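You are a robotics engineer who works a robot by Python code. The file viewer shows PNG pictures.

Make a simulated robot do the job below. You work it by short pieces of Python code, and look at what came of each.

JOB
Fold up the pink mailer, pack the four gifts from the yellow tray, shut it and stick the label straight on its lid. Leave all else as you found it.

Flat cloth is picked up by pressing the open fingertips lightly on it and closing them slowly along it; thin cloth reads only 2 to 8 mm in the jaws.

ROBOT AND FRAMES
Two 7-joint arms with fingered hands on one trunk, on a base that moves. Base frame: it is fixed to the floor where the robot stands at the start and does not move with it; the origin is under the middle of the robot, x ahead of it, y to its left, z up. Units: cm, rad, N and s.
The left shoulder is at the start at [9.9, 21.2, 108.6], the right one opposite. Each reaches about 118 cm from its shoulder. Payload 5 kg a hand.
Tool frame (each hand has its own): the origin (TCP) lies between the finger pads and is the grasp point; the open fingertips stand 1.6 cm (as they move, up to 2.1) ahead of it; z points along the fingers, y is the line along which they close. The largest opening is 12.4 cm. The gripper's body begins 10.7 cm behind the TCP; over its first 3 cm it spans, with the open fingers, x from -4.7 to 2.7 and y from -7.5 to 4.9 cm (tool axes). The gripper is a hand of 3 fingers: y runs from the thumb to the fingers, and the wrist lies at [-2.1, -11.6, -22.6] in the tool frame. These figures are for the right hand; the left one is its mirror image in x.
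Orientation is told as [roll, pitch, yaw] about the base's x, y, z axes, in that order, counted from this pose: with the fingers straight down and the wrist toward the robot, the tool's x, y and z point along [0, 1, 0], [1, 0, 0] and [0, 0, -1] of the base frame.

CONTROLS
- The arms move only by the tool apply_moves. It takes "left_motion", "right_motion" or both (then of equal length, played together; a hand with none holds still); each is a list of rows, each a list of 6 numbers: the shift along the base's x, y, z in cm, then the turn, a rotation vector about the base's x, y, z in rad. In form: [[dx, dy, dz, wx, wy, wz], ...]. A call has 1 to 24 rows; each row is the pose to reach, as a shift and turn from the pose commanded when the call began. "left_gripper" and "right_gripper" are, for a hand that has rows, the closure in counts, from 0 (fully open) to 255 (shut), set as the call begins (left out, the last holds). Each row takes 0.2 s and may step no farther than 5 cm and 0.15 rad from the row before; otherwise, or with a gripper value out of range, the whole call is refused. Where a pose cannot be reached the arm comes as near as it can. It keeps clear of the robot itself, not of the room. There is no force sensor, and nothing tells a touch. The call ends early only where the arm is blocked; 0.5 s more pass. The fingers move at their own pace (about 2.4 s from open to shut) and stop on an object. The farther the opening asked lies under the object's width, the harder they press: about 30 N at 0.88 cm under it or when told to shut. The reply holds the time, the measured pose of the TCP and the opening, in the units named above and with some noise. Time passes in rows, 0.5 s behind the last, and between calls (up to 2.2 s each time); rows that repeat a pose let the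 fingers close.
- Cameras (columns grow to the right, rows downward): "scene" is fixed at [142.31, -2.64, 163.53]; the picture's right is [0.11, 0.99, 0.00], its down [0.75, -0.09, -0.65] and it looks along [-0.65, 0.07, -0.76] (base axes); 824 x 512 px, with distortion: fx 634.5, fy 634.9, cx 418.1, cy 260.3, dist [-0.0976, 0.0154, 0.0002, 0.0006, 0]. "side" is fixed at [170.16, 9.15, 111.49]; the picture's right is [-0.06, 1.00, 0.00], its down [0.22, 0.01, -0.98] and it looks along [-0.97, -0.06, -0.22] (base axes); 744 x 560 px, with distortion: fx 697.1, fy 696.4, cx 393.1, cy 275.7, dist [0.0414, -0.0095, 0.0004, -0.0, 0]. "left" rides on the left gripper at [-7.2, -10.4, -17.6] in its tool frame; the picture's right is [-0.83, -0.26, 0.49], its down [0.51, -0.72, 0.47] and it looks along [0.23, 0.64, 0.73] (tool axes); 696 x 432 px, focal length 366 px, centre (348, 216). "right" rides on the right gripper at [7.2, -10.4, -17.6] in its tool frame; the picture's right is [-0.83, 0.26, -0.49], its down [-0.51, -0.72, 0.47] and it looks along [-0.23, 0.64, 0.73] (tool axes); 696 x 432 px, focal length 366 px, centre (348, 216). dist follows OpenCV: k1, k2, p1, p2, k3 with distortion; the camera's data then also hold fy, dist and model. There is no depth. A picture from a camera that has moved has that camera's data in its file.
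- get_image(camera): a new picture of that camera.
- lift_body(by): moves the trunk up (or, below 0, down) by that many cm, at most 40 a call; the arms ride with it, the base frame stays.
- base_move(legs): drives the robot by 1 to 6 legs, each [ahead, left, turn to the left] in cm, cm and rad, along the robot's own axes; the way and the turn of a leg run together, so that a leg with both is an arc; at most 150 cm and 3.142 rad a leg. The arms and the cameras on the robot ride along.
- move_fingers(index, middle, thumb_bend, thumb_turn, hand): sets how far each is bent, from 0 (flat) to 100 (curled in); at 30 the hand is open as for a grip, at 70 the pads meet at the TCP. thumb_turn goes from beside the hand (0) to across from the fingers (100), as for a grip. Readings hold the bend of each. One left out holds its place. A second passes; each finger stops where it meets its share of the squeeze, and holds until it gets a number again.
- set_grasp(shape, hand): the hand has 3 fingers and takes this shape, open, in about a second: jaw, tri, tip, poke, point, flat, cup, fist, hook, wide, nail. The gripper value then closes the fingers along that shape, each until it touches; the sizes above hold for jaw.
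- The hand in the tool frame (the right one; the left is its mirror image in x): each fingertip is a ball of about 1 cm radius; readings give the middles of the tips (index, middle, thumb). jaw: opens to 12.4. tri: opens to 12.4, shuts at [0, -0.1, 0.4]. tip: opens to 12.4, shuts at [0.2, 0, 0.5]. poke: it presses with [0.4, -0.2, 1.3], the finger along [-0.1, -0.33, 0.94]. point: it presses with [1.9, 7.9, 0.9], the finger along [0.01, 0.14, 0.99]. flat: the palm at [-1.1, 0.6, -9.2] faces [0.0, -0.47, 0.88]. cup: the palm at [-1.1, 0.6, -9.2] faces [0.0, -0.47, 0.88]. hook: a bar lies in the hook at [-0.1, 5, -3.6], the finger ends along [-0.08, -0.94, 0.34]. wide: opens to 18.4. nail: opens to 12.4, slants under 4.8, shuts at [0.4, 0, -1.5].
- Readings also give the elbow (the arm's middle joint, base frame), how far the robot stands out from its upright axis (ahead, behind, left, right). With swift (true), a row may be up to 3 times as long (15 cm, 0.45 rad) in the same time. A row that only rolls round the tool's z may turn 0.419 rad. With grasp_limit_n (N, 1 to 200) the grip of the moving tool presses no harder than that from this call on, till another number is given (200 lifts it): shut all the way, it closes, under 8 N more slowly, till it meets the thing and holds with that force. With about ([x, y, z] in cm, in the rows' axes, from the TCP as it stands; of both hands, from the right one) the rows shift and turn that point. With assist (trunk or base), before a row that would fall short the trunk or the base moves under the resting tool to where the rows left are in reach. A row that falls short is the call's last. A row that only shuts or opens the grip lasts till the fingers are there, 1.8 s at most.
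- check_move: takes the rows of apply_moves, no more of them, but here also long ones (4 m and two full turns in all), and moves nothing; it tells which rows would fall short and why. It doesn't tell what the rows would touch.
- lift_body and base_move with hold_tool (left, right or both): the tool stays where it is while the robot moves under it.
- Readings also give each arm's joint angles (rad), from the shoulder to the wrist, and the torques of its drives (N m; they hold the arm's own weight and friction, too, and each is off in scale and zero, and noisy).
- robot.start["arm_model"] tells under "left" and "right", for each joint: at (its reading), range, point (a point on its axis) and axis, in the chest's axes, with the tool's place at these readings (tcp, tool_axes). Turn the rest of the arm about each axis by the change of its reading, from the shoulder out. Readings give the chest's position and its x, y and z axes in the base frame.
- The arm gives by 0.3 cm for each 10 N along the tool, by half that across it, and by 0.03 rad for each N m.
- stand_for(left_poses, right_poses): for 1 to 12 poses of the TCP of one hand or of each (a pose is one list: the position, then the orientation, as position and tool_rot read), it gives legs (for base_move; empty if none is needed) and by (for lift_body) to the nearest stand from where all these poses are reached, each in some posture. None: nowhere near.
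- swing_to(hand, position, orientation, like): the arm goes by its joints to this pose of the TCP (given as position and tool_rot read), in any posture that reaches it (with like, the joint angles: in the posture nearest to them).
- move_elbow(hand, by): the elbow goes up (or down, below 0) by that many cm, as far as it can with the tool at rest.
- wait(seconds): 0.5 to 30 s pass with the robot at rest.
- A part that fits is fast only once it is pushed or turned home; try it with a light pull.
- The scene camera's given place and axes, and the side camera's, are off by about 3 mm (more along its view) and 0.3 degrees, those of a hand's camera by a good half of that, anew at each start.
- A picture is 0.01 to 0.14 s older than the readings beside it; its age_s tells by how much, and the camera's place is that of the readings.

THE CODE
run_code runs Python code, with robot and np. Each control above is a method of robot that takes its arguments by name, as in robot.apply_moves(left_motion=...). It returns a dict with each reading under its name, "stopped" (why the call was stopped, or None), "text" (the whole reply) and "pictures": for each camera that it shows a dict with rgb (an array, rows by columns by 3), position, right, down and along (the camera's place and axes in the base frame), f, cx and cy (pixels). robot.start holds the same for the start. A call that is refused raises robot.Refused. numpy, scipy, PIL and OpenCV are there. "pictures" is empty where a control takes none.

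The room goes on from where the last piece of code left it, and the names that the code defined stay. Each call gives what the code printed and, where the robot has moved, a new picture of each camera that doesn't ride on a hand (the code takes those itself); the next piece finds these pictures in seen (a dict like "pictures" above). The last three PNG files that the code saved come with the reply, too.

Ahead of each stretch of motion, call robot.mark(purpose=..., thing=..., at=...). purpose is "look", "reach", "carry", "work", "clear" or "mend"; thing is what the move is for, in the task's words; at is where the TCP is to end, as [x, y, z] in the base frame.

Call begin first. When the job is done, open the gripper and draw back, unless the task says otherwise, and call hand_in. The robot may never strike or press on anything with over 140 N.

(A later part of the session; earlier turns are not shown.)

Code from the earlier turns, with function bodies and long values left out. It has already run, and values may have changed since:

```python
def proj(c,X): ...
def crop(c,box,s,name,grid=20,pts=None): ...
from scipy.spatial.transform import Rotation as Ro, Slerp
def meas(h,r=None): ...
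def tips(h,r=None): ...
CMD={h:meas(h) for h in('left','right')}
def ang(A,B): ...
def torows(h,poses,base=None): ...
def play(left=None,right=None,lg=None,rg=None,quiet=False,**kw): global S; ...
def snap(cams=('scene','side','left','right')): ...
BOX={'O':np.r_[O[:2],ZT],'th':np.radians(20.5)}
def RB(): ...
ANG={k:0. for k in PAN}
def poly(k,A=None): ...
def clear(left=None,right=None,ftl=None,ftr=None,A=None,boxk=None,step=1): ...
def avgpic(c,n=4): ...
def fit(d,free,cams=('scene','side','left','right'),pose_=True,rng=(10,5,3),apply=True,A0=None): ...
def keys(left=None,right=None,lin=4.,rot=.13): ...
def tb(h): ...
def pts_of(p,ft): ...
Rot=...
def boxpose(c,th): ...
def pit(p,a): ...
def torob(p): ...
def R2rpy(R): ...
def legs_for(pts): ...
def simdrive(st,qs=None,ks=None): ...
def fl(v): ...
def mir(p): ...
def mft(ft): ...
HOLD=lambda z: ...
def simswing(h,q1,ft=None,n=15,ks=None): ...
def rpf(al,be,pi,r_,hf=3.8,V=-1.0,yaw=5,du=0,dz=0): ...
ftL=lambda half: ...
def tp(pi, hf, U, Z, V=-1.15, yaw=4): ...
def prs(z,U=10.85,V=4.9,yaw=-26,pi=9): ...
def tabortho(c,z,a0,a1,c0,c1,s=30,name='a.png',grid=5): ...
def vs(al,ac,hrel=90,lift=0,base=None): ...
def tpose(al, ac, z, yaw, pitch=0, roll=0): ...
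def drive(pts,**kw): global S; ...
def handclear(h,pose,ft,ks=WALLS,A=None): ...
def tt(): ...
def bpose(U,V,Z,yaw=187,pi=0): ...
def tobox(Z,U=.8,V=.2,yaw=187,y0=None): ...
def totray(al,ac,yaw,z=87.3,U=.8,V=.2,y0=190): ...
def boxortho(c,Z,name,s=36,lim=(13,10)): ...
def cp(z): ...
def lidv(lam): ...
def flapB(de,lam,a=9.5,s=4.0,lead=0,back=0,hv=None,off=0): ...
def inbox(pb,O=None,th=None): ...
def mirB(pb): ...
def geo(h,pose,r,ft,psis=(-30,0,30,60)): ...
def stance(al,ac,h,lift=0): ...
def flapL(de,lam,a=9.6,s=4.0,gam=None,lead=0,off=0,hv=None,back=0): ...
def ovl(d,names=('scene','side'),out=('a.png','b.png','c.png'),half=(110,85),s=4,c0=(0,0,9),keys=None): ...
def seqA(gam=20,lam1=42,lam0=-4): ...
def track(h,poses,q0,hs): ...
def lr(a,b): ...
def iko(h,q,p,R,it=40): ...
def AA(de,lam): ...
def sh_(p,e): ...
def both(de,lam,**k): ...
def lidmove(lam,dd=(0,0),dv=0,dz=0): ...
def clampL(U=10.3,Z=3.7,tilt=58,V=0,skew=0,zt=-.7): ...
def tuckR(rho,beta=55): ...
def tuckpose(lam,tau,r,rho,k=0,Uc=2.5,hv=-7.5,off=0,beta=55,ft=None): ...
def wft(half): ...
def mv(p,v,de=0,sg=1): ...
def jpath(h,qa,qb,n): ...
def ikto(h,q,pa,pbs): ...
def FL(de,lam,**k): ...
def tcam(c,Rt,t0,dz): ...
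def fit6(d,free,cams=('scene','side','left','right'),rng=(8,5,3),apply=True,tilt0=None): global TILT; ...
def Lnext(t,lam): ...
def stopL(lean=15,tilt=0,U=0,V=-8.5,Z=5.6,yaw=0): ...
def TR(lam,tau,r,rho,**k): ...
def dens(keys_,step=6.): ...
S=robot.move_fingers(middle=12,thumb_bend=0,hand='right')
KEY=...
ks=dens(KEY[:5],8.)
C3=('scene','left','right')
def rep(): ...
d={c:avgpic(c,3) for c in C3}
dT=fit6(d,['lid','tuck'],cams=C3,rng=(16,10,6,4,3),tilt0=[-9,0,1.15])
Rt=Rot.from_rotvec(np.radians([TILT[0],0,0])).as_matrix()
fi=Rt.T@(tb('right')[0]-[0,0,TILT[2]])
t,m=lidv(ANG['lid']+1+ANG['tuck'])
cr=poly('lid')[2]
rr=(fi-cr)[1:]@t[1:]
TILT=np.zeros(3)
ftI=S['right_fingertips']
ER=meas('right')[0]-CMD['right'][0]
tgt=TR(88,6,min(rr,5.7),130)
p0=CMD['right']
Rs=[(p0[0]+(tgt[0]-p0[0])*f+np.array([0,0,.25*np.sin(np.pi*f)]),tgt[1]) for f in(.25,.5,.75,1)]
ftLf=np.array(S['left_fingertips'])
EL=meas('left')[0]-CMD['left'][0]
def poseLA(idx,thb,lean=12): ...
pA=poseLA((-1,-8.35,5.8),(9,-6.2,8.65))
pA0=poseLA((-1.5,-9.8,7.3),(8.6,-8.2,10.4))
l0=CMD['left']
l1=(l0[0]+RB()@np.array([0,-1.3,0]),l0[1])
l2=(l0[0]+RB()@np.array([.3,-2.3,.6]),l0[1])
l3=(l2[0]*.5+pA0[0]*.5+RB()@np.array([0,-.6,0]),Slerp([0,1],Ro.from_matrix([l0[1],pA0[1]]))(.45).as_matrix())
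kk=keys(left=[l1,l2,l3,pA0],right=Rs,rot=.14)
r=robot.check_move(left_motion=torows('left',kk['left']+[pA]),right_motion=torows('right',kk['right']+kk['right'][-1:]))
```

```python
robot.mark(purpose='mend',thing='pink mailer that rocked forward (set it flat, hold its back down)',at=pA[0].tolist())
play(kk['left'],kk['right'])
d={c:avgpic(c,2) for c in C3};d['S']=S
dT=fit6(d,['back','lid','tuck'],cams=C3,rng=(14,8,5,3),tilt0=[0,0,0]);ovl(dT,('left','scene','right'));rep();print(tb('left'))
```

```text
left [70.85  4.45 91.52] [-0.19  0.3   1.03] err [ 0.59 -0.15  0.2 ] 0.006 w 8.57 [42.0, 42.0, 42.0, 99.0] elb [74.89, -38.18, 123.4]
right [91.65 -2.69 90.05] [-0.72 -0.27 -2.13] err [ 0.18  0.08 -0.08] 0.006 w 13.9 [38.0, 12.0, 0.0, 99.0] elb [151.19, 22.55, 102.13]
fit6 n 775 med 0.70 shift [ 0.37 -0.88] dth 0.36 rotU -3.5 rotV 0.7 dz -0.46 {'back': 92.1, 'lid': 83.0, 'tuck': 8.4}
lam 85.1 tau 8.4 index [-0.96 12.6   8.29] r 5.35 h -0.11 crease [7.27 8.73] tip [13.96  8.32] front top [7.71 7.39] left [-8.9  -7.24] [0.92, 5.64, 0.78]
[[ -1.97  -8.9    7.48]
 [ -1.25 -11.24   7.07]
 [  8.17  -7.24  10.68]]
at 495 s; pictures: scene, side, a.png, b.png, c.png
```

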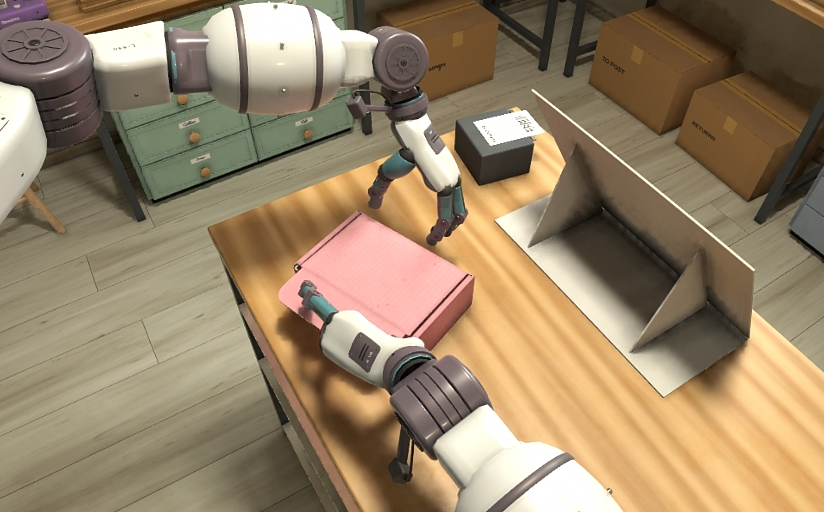

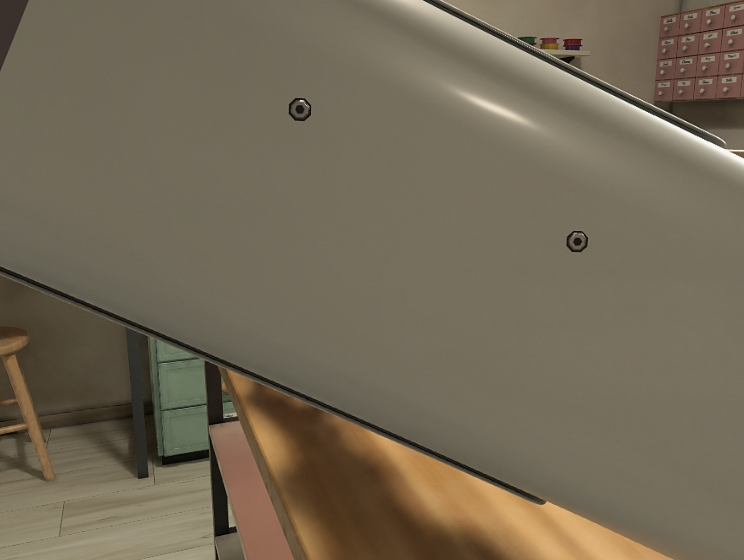

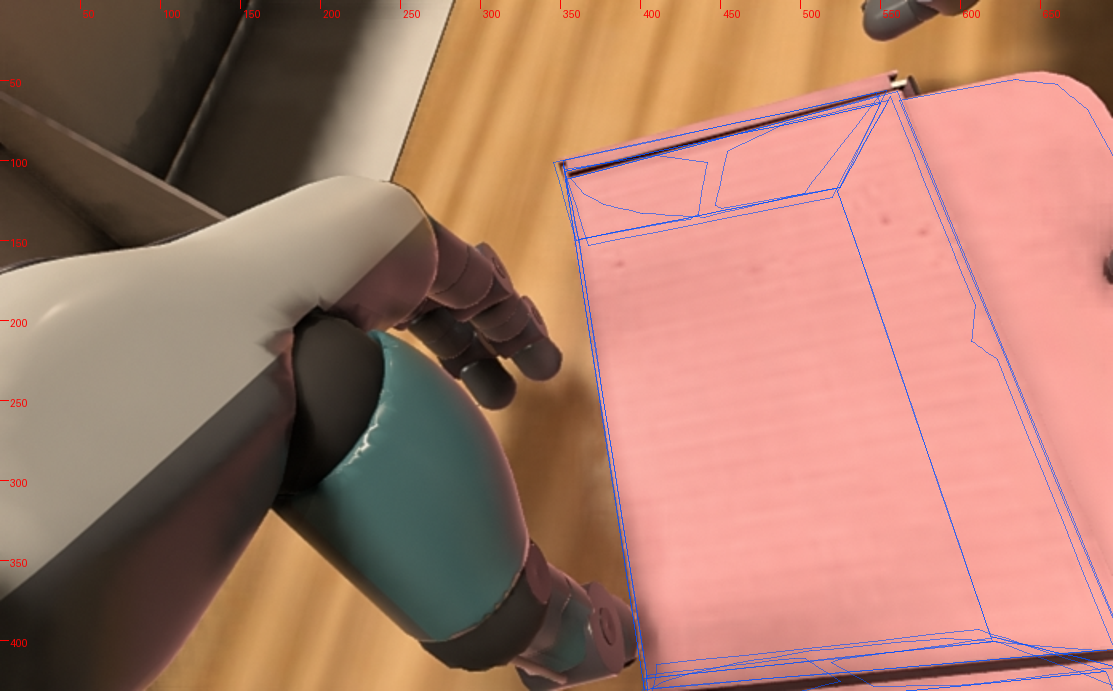

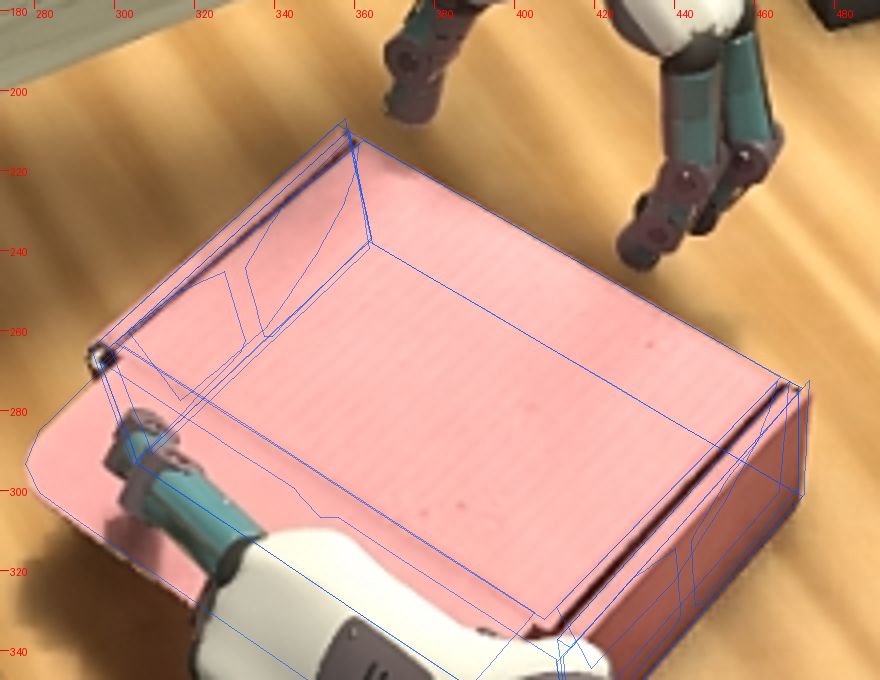

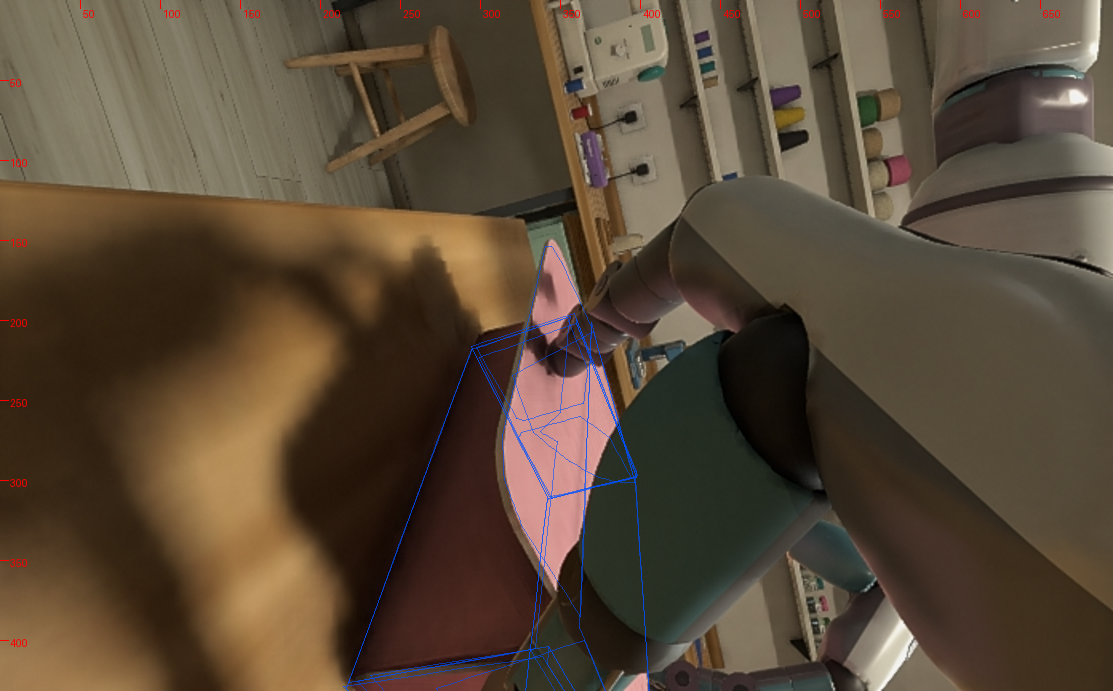

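```python
TILT=np.zeros(3);ANG.update(back=91,lid=88.5,tuck=7,front=88);BOX['O']=BOX['O']+RB()@np.array([-.2,.4,0])
fit(d,['front','back','lid','tuck'],cams=C3,rng=(8,5,3));ovl(d,('left','scene','right'));rep();print(tb('left'))
```

```text
fit n 865 med 0.60 shift [0.09 0.3 ] dth 0.37 {'front': (np.float64(91.5), np.float64(0.4)), 'back': (np.float64(90.4), np.float64(0.3)), 'lid': (np.float64(88.9), np.float64(0.3)), 'tuck': (np.float64(6.3), np.float64(0.3))}
lam 89.3 tau 6.3 index [-0.78 11.91  8.29] r 4.73 h 1.07 crease [7.1  7.68] tip [13.77  7.03] front top [7.21 7.4 ] left [-9.59 -7.99] [0.92, 5.64, 0.78]
[[ -1.92  -9.59   7.48]
 [ -1.21 -11.93   7.07]
 [  8.23  -7.99  10.68]]
at 495 s; pictures: a.png, b.png, c.png
```

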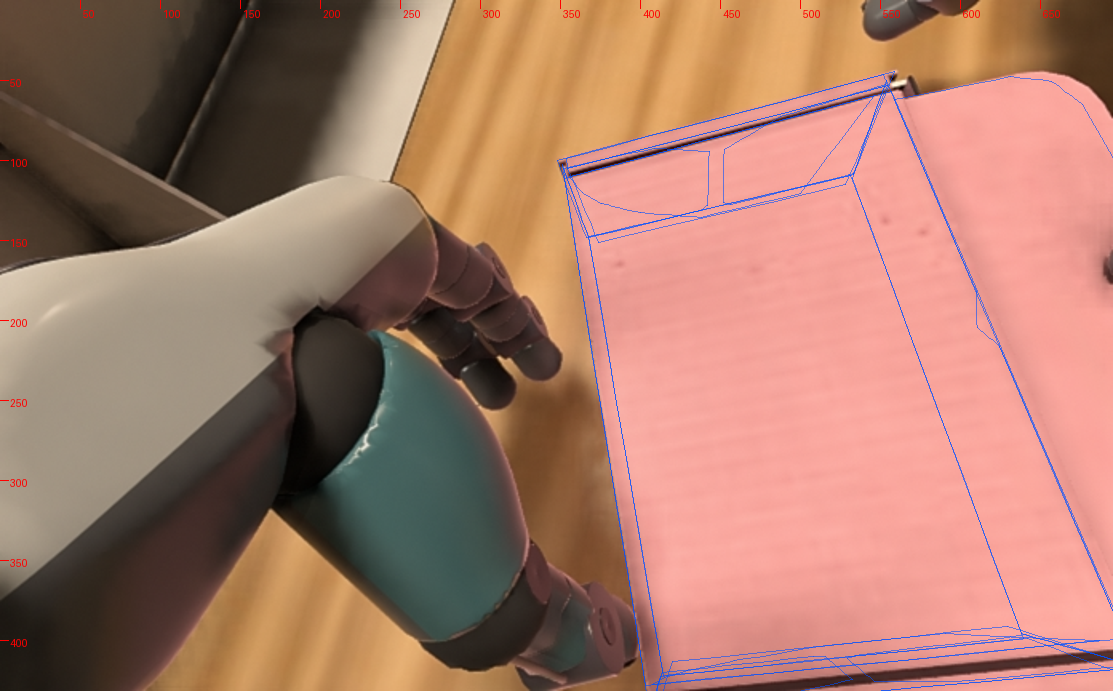

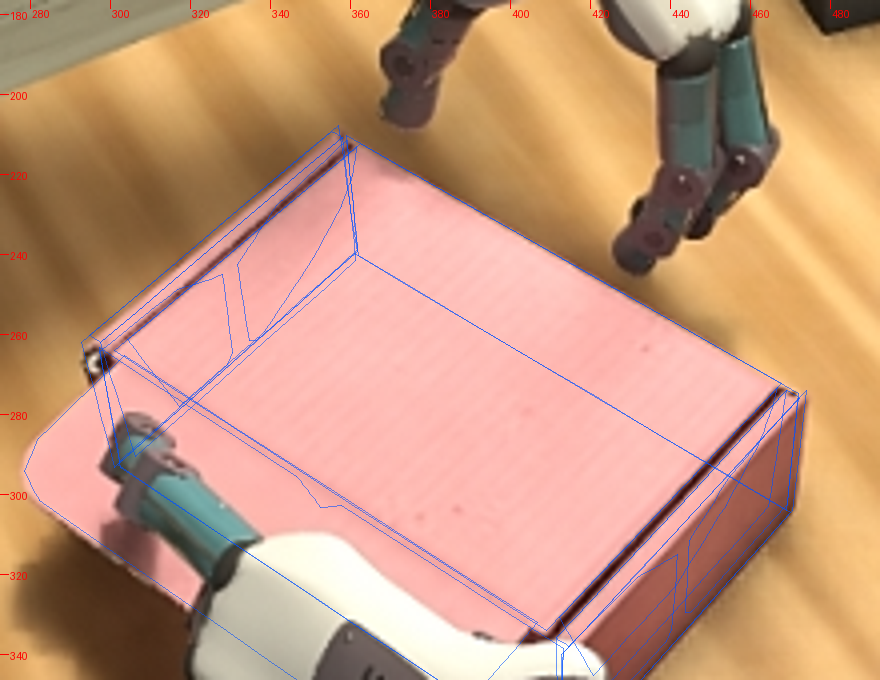

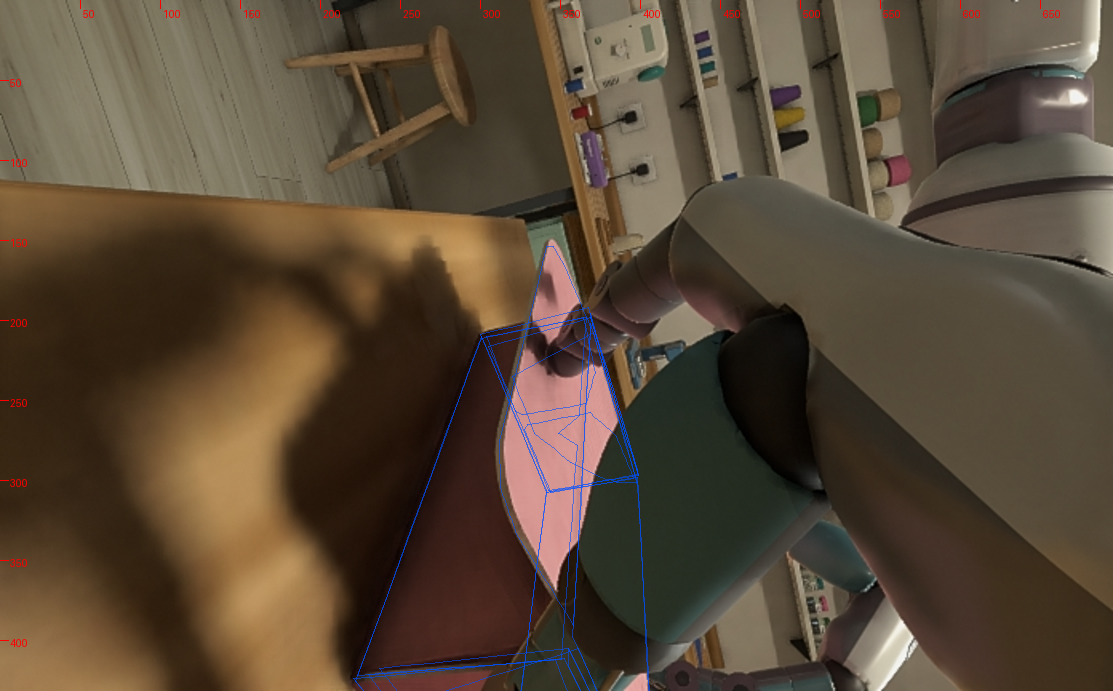

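```python
ANG['front']=87.5;HV=-7.33;EL=meas('left')[0]-CMD['left'][0];EL[2]=.1
pA1=poseLA((-1,-8.8,6.6),(9.1,-6.4,9.45));pA=poseLA((-1,-8.36,5.75),(9.1,-6.15,8.55))
play([pA1,pA]);print(tb('left'))
ftI=S['right_fingertips'];ER=np.array([.2,0,.05])
KEY=[(87.6,4,5.2,130),(87.6,4,5.8,130),(89.5,8,5.85,130),(89.5,16,5.8,130),(89.3,24,5.7,130),(89,32,5.55,130),(88.5,40,5.45,130),(88,47,5.35,130)]
robot.mark(purpose='work',thing='tuck flap of the pink mailer (crease it over the front wall)',at=TR(*KEY[-1])[0].tolist())
play(right=[TR(*k) for k in KEY])
ANG.update(lid=87.5,tuck=45)
d={c:avgpic(c,2) for c in C3};d['S']=S
fit(d,['back','lid','tuck'],cams=C3,rng=(10,5,3));ovl(d,('left','scene','right'));rep();print(tb('left'))
```

```text
left [71.35  2.55 89.58] [-0.19  0.27  1.1 ] err [ 0.6  -0.25  0.05] 0.008 w 8.57 [42.0, 42.0, 42.0, 99.0] elb [74.57, -41.39, 122.23]
[[ -0.94  -8.25   5.7 ]
 [ -0.09 -10.55   5.28]
 [  9.17  -5.95   8.57]]
right [91.05 -2.74 86.83] [-0.73 -0.28 -2.12] err [ 0.19 -0.08  0.22] 0.015 w 13.94 [37.0, 12.0, 0.0, 99.0] elb [151.32, 21.79, 101.21]
fit n 830 med 0.79 shift [0.14 0.05] dth 0.32 {'back': (np.float64(91.8), np.float64(0.4)), 'lid': (np.float64(85.5), np.float64(0.4)), 'tuck': (np.float64(45.3), np.float64(0.2))}
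lam 87.3 tau 45.3 index [-0.34 11.4   5.35] r 4.95 h 0.72 crease [7.27 8.17] tip [12.2   3.64] front top [7.72 7.39] left [-8.25 -6.07] [0.68, 5.74, 0.74]
[[ -1.12  -8.25   5.7 ]
 [ -0.29 -10.55   5.28]
 [  8.99  -6.07   8.63]]
at 498 s; pictures: scene, side, a.png, b.png, c.png
```

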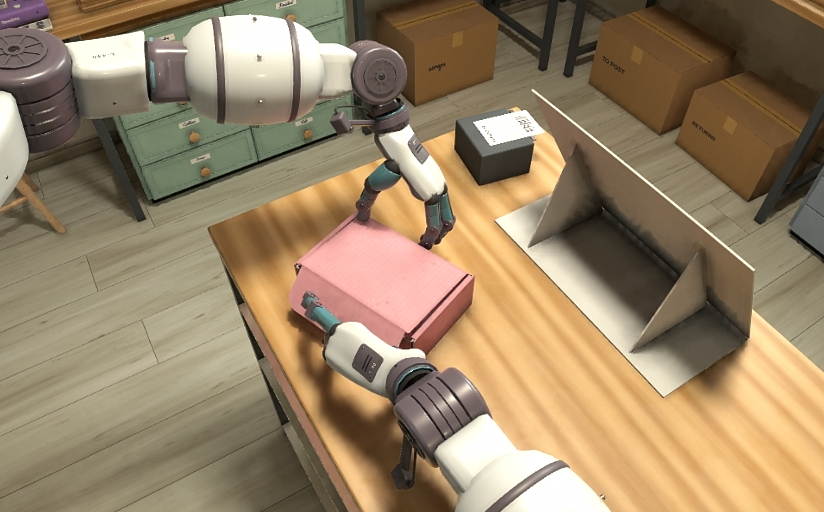

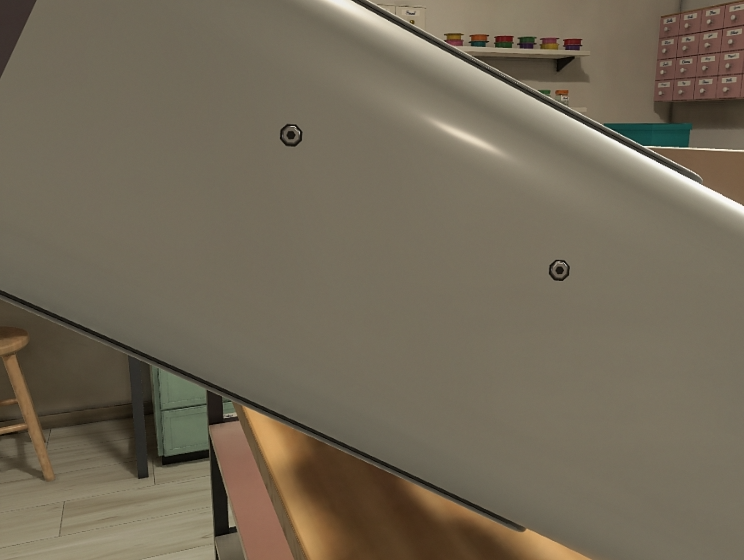

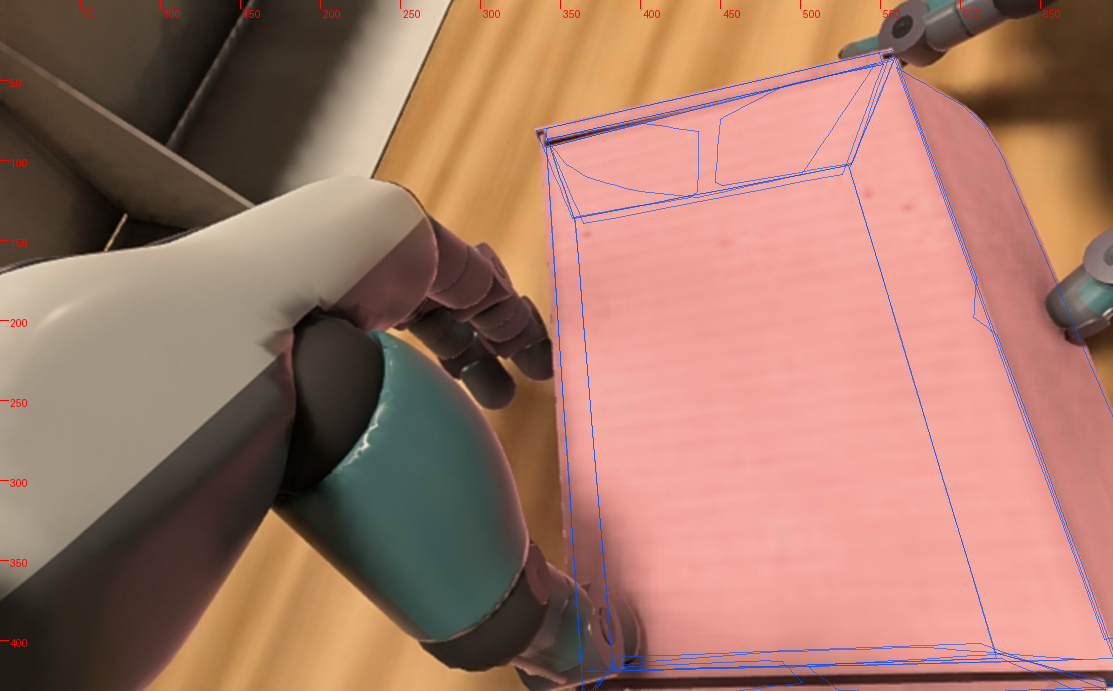

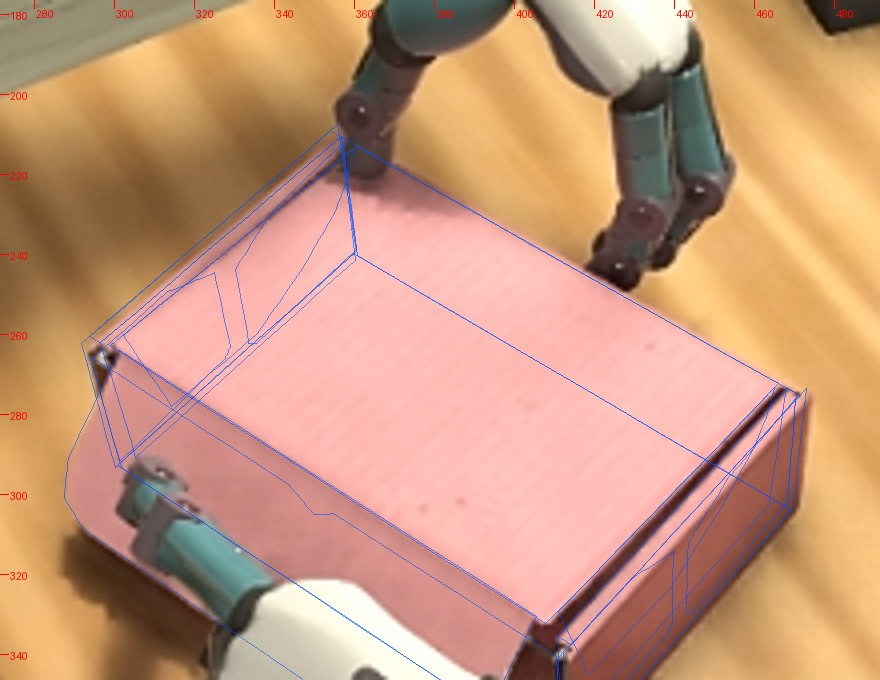

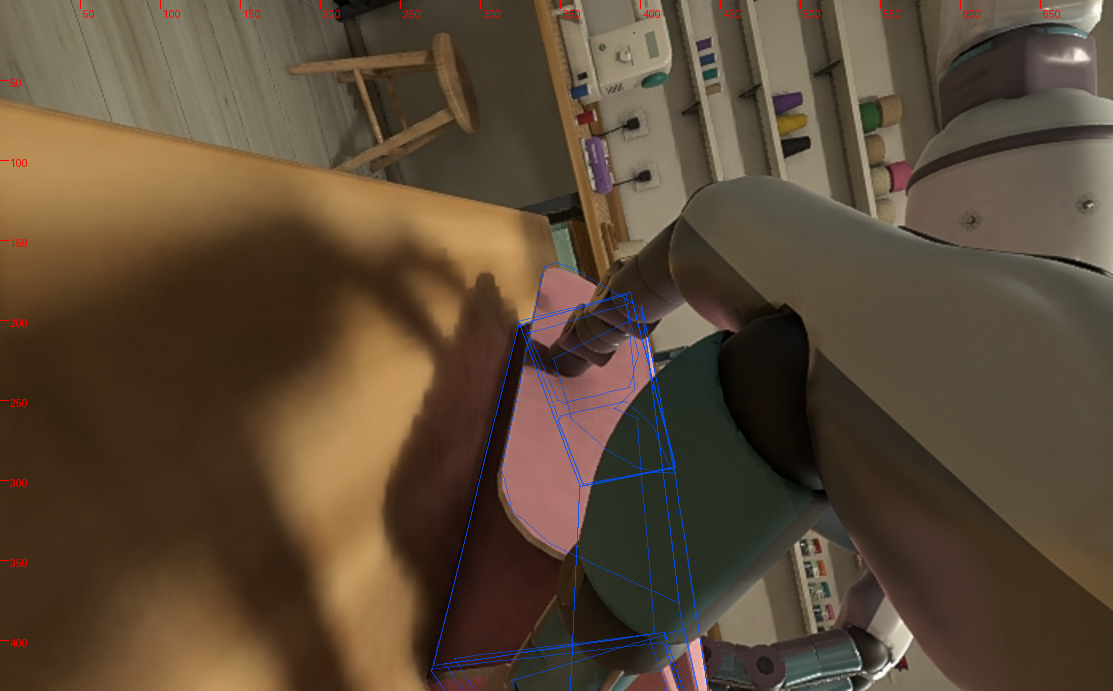

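```python
HV=-7.3;ftI=S['right_fingertips']
KEY=[(87,54,5.2,130),(86,61,5.1,130),(84,68,5.0,130),(82.5,71,5.0,130),(81,74,5.0,130),(78.5,78,4.95,130),(75.5,82,4.95,130)]
Rs=[TR(*k) for k in KEY]
IX=(-1.05,-8.36,5.75)
Ls=[poseLA(IX,(9.05,-6.2,8.6)),poseLA(IX,(9.05,-6.3,8.85)),poseLA(IX,(9.05,-7.2,9.1)),poseLA(IX,(9.1,-8.3,9.0)),poseLA(IX,(9.3,-8.75,8.0)),poseLA(IX,(9.4,-8.65,7.0)),poseLA(IX,(9.5,-8.55,6.2))]
print([pts_of(sh_(p,-EL),ftLf)[[0,2]].tolist() for p in Ls]);print([round(ang(a[1],b[1]),2) for a,b in zip([CMD['left']]+Ls,Ls)])
r=robot.check_move(left_motion=torows('left',Ls),right_motion=torows('right',Rs));print(r['text'][:60])
if r['text'].startswith('every row'):
    robot.mark(purpose='work',thing='tuck flap of the pink mailer (fold it in)',at=Rs[-1][0].tolist())
    play(Ls,Rs)
    ANG.update(lid=76,tuck=80)
    d={c:avgpic(c,2) for c in C3};d['S']=S
    fit(d,['back','lid','tuck'],cams=C3,rng=(14,8,5,3));ovl(d,('left','scene','right'));rep();print(tb('left'))
```

```text
[[[-1.05, -8.36, 5.75], [9.12, -6.18, 8.62]], [[-1.05, -8.36, 5.75], [9.08, -6.29, 8.86]], [[-1.05, -8.36, 5.75], [9.13, -7.19, 9.13]], [[-1.05, -8.36, 5.75], [9.23, -8.3, 9.04]], [[-1.05, -8.36, 5.75], [9.49, -8.76, 8.04]], [[-1.05, -8.36, 5.75], [9.66, -8.66, 7.03]], [[-1.05, -8.36, 5.75], [9.73, -8.55, 6.21]]]
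[np.float64(0.0), np.float64(0.02), np.float64(0.09), np.float64(0.11), np.float64(0.11), np.float64(0.1), np.float64(0.08)]
every row is in reach
left fingertips at the last pose, as n
left [70.05  3.13 88.41] [-0.21  0.05  0.87] err [ 0.39 -0.15  0.05] 0.007 w 8.53 [42.0, 42.0, 43.0, 99.0] elb [74.64, -40.96, 118.54]
right [89.55 -1.4  88.39] [-0.72 -0.27 -2.11] err [ 0.09 -0.09 -0.01] 0.010 w 14.14 [37.0, 12.0, 0.0, 99.0] elb [150.26, 23.02, 103.55]
fit n 633 med 0.90 shift [0.08 0.09] dth 0.99 {'back': (np.float64(86.3), np.float64(0.3)), 'lid': (np.float64(84.3), np.float64(0.3)), 'tuck': (np.float64(78.7), np.float64(4.3))}
lam 80.6 tau 78.7 index [-0.19  9.7   6.63] r 4.18 h 1.96 crease [6.38 9.85] tip [8.76 3.58] front top [7.72 7.39] left [-8.52 -8.86] [1.09, 5.74, 0.7]
[[ -1.03  -8.52   5.76]
 [ -0.97 -11.     5.2 ]
 [  9.6   -8.86   6.25]]
at 500 s; pictures: scene, side, a.png, b.png, c.png
```

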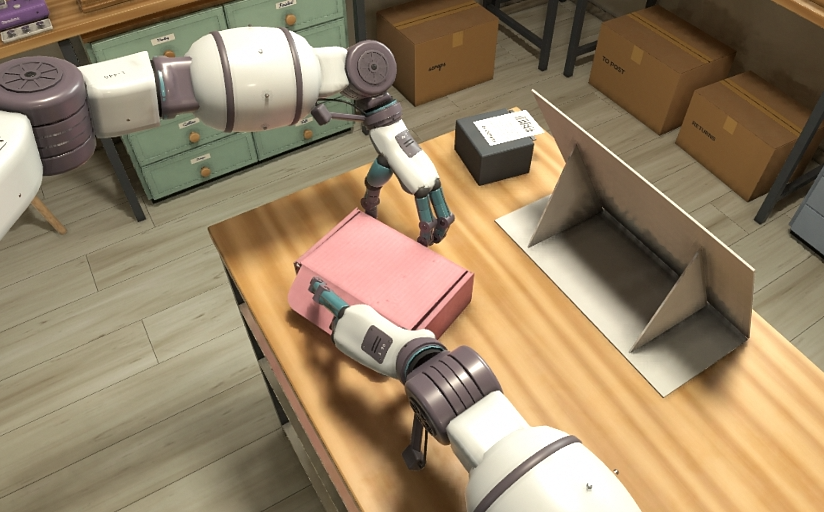

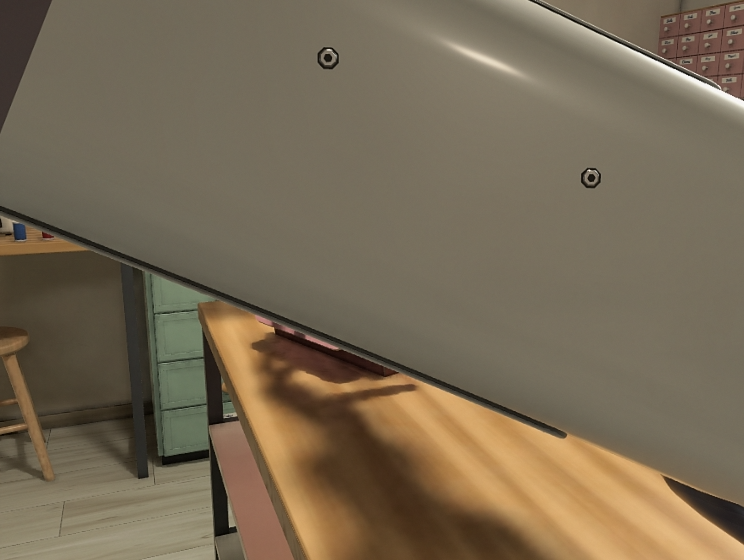

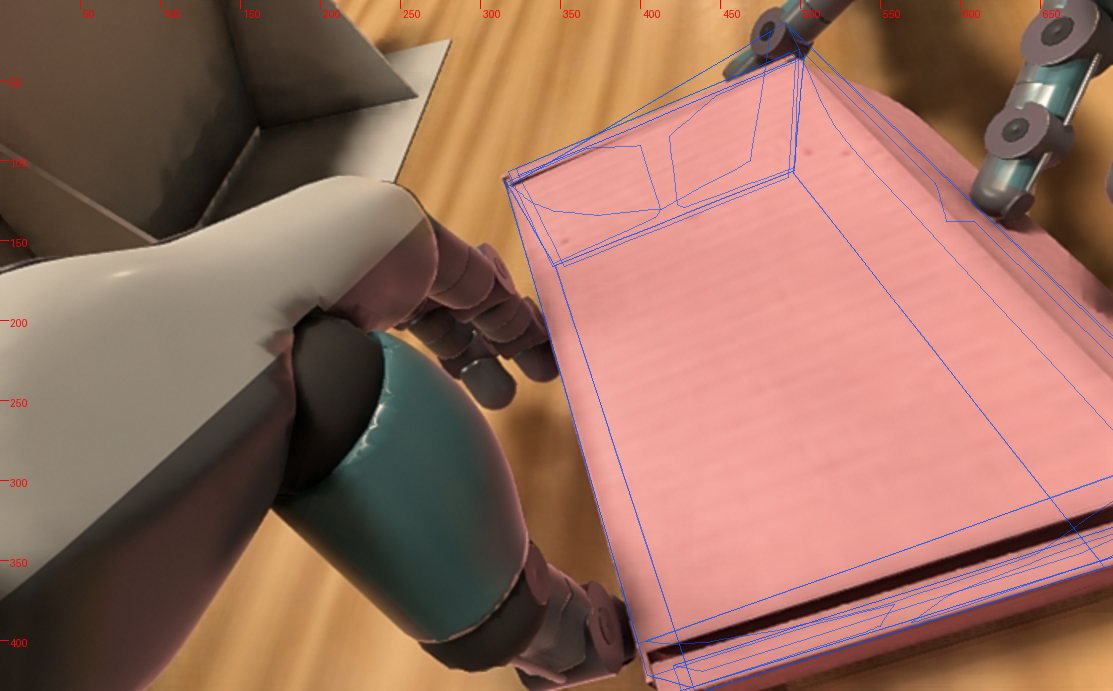

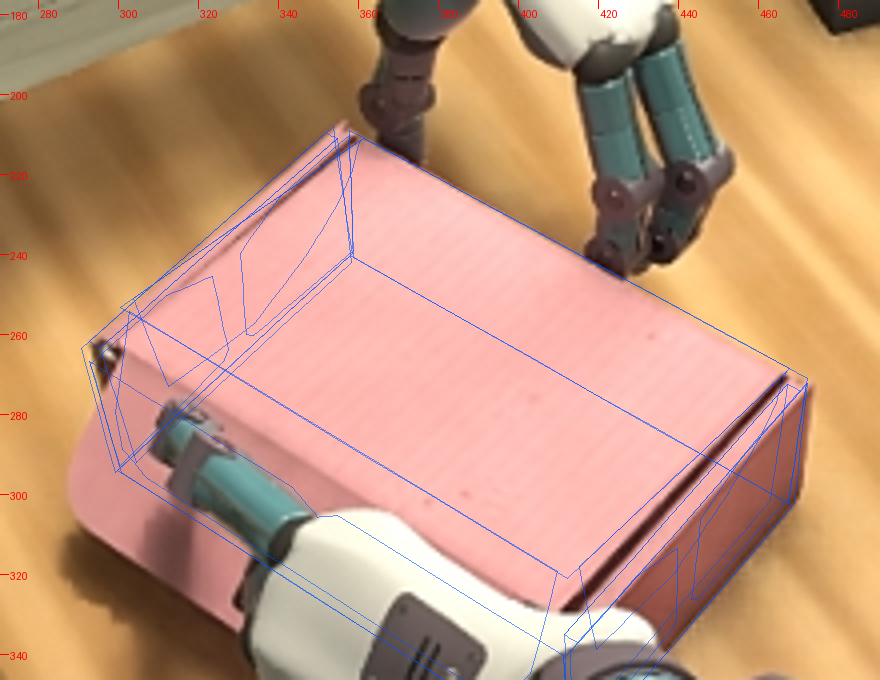

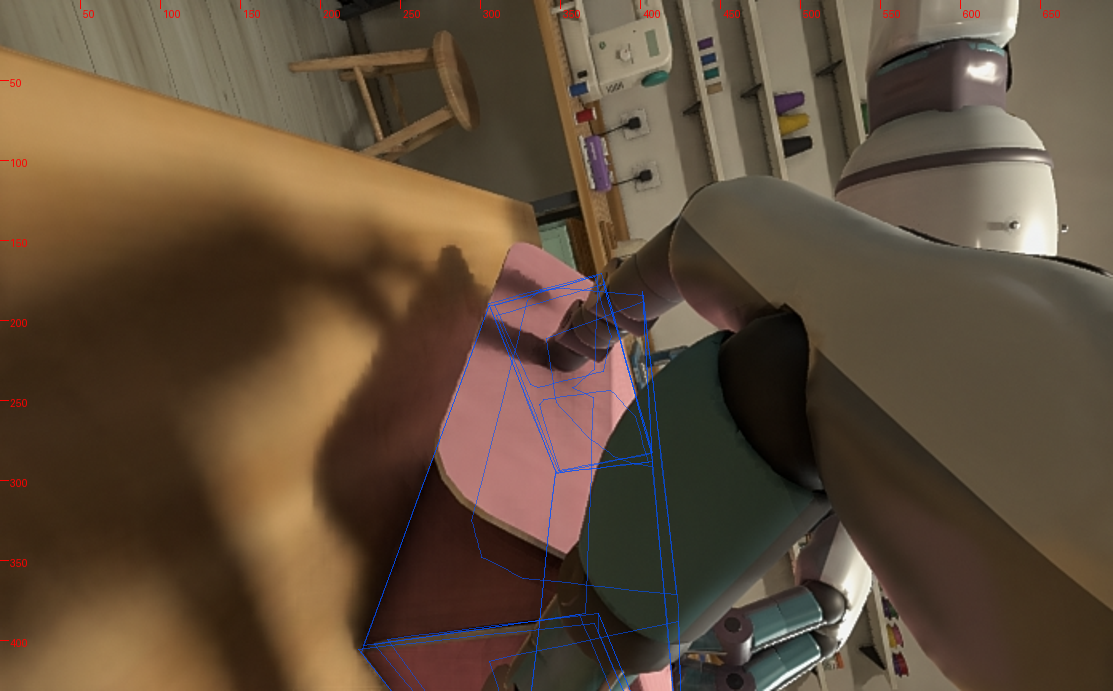

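```python
BOX['O']=BOX['O']-RB()@np.array([.08,.09,0]);BOX['th']-=np.radians(.6)
ANG.update(back=89.5,lid=88.5,tuck=50,front=88)
fit(d,['back','lid','tuck'],cams=C3,rng=(10,6,4,3));ovl(d,('left','scene','right'));rep();print(tb('left'),S['right_fingertips'])
# the index finger's distal link, from the two cameras that see it
pm=meas('right')
print(pm[1].T@(np.array(tips('right')[0])-pm[0]))
crop(d['left'],np.array([570,0,696,170]),6,'a.png',grid=10,pts=proj(d['left'],tips('right')))
```

```text
fit n 878 med 0.74 shift [ 0.22 -0.22] dth 0.38 {'back': (np.float64(90.6), np.float64(0.1)), 'lid': (np.float64(87.6), np.float64(0.1)), 'tuck': (np.float64(46.4), np.float64(0.4))}
lam 88.1 tau 46.4 index [-0.37 10.01  6.63] r 3.00 h 1.07 crease [7.12 7.97] tip [11.9   3.27] front top [7.65 7.4 ] left [-8.21 -8.51] [1.09, 5.74, 0.7]
[[ -1.13  -8.21   5.76]
 [ -1.06 -10.69   5.2 ]
 [  9.5   -8.51   6.25]] [[1.09, 5.74, 0.7], [-1.45, 10.83, -0.78], [-0.3, -9.54, -0.85]]
[1.09 5.74 0.7 ]
at 500 s; pictures: b.png, c.png, a.png
```

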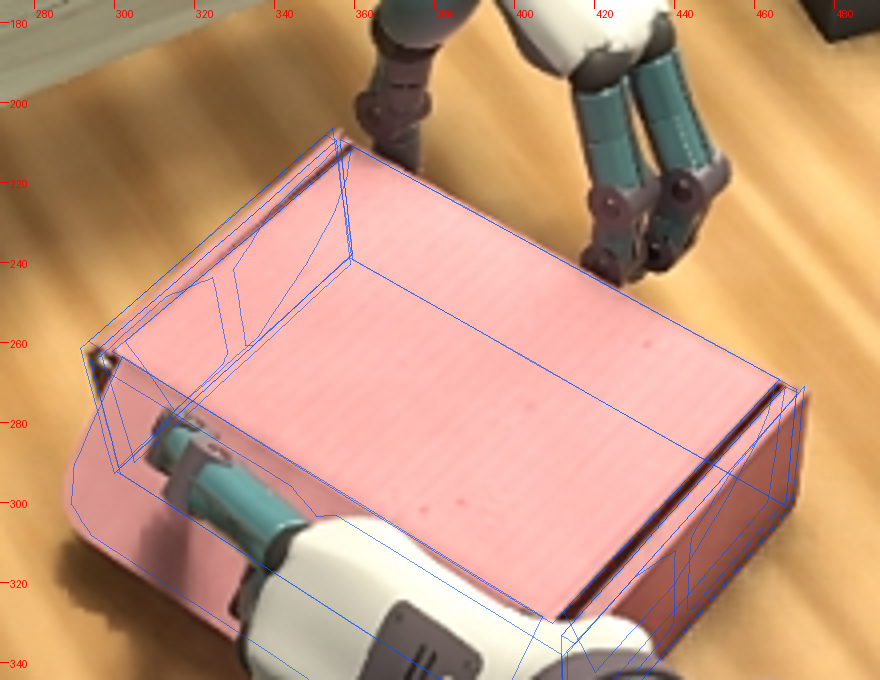

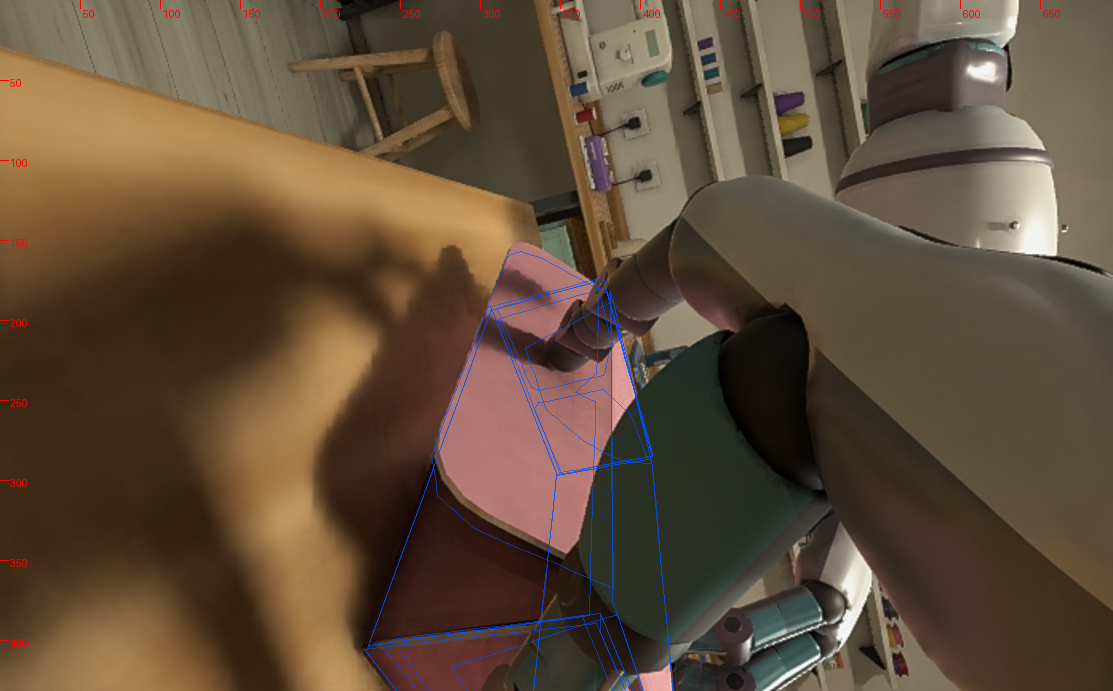

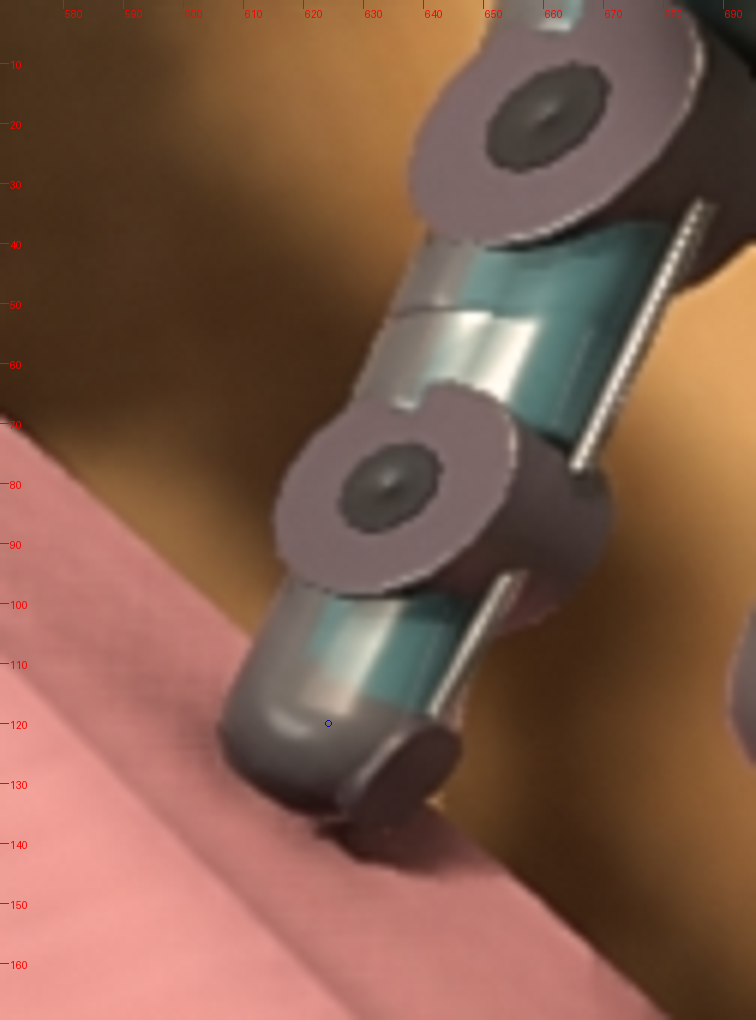

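```python
HV=-7.32;UC=.3
ftI=[[.85,5.75,.72],[-1.48,10.82,-.72],[-.25,-9.55,-.83]]
def trap(lam,tau,rho,beta=78,gap=0,off=0,ft=None):
    """index side on the tuck's free edge, middle tip on its face; returns pose (box frame), s, r_middle"""
    ft=np.array(ft or ftI);e,n=lidv(lam);t,m=lidv(lam+tau);th_,mh=lidv(rho);R=tuckR(rho,beta)
    E=np.array([UC,HV,7.5])+14.4*e+6.7*t;dM=R@(ft[1]-ft[0]);dM[0]=0
    # I=E+(.95+gap)*th_+s*mh ;  -(I+dM-E).m=1+off
    s=(-(1+off)-((.95+gap)*th_+dM)@m)/(mh@m);I=E+(.95+gap)*th_+s*mh
    return (I-R@ft[0],R),round(float(s),2),round(float(6.7+(I+dM-E)@t),2)
for k in((50,27,100),(56,40,100),(57,55,102),(56,72,106),(55,88,112),(54,100,117),(54,106,119)):
    pb,s_,rm=trap(*k);A=dict(ANG);A.update(lid=k[0]-.6,tuck=k[1]);print(k,s_,rm,pts_of(inbox(pb),ftI).round(1).tolist(),handclear('right',inbox(pb),ftI,ks=['lid','tuck','dustN','outN','front'],A=A)[:3])
KEY=[(87,38,3.1,128,71),(84,32,3.2,124,72),(77,30,3.3,119,73),(70,29,3.4,114,74),(63,28,3.5,109,75),(56,27,3.7,105,76),(50,27,4.2,102,77)]
Rs=[TR(*k[:4],beta=k[4],off=.1) for k in KEY]+[TR(47,26,5.5,100,beta=78,off=.8),TR(47,26,7.3,100,beta=78,off=1.0)]
print([pts_of(p,ftI)[0].round(1).tolist() for p in Rs])
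clear(None,Rs,S['left_fingertips'],ftI)
r=robot.check_move(right_motion=torows('right',Rs));print(r['text'][:60])
if r['text'].startswith('every row'):
    robot.mark(purpose='mend',thing='tuck flap of the pink mailer (new hold after the finger slid)',at=Rs[-1][0].tolist())
    play(right=Rs)
    ANG.update(lid=50,tuck=27)
    d={c:avgpic(c,2) for c in('scene','side','left','right')};d['S']=S
    fit(d,['back','lid','tuck'],rng=(16,10,5,3));ovl(d,('side','scene','right'));rep()
```

```text
(50, 27, 100) 1.96 5.63 [[0.3, 10.8, 16.2], [5.0, 9.0, 19.0], [-15.0, 9.5, 14.7]] [('tuck', (-0.1, 'index')), ('lid', (4.6, 'middle')), ('dustN', (5.8, 'thumb'))]
(56, 40, 100) 1.56 5.39 [[0.3, 12.0, 13.2], [5.0, 10.1, 16.0], [-15.0, 10.6, 11.7]] [('tuck', (-0.1, 'index')), ('lid', (4.3, 'middle')), ('outN', (5.1, 'thumb'))]
(57, 55, 102) 1.2 5.12 [[0.3, 11.6, 11.5], [5.0, 9.9, 14.4], [-15.0, 10.2, 10.1]] [('tuck', (-0.1, 'index')), ('outN', (3.9, 'thumb')), ('lid', (4.1, 'middle'))]
(56, 72, 106) 0.83 4.81 [[0.3, 10.6, 10.4], [5.0, 9.0, 13.4], [-15.0, 9.1, 9.1]] [('tuck', (-0.1, 'index')), ('outN', (2.9, 'thumb')), ('front', (3.2, 'thumb'))]
(55, 88, 112) 0.47 4.49 [[0.3, 9.2, 9.6], [5.0, 8.0, 12.8], [-15.0, 7.6, 8.5]] [('tuck', (-0.1, 'index')), ('front', (1.7, 'index')), ('outN', (2.5, 'thumb'))]
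(54, 100, 117) 0.17 4.22 [[0.3, 8.0, 9.4], [5.0, 7.1, 12.6], [-15.0, 6.3, 8.4]] [('tuck', (-0.1, 'index')), ('front', (1.1, 'index')), ('outN', (2.4, 'thumb'))]
(54, 106, 119) -0.06 4.0 [[0.3, 7.5, 9.3], [5.0, 6.6, 12.6], [-15.0, 5.7, 8.3]] [('tuck', (-0.1, 'index')), ('front', (0.9, 'index')), ('outN', (2.4, 'thumb'))]
[[0.4, 10.1, 7.3], [0.4, 10.2, 8.5], [0.4, 10.0, 10.7], [0.4, 9.6, 12.9], [0.4, 8.9, 15.0], [0.4, 8.0, 17.0], [0.4, 7.4, 18.7], [0.4, 7.8, 20.6], [0.4, 9.5, 21.3]]
right q [ 1.87  0.56 -1.33  1.89  1.65 -0.9  -0.47] elbow [141.62  25.24 115.26]
{'r:table': (4.2, 'thumb', 0), 'L-R': (11.2, 'fore', 'middle', 7)}
every row is in reach
right fingertips at the last pose, as 
right [ 89.22  -2.08 102.88] [-0.17 -0.21 -2.29] err [ 0.01 -0.08 -0.15] 0.009 w 13.84 [38.0, 12.0, 0.0, 99.0] elb [141.54, 25.05, 114.82]
fit n 739 med 0.96 shift [-0.02  0.63] dth -1.12 {'back': (np.float64(85.8), np.float64(0.2)), 'lid': (np.float64(57.1), np.float64(0.3)), 'tuck': (np.float64(12.7), np.float64(0.5))}
lam 52.9 tau 12.7 index [ 0.22  8.95 21.02] r 6.88 h 2.16 crease [ 3.58 16.2 ] tip [ 9.68 18.97] front top [7.65 7.4 ] left [-8.89 -8.95] [0.9, 5.62, 0.8]
at 503 s; pictures: scene, side, a.png, b.png, c.png
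```

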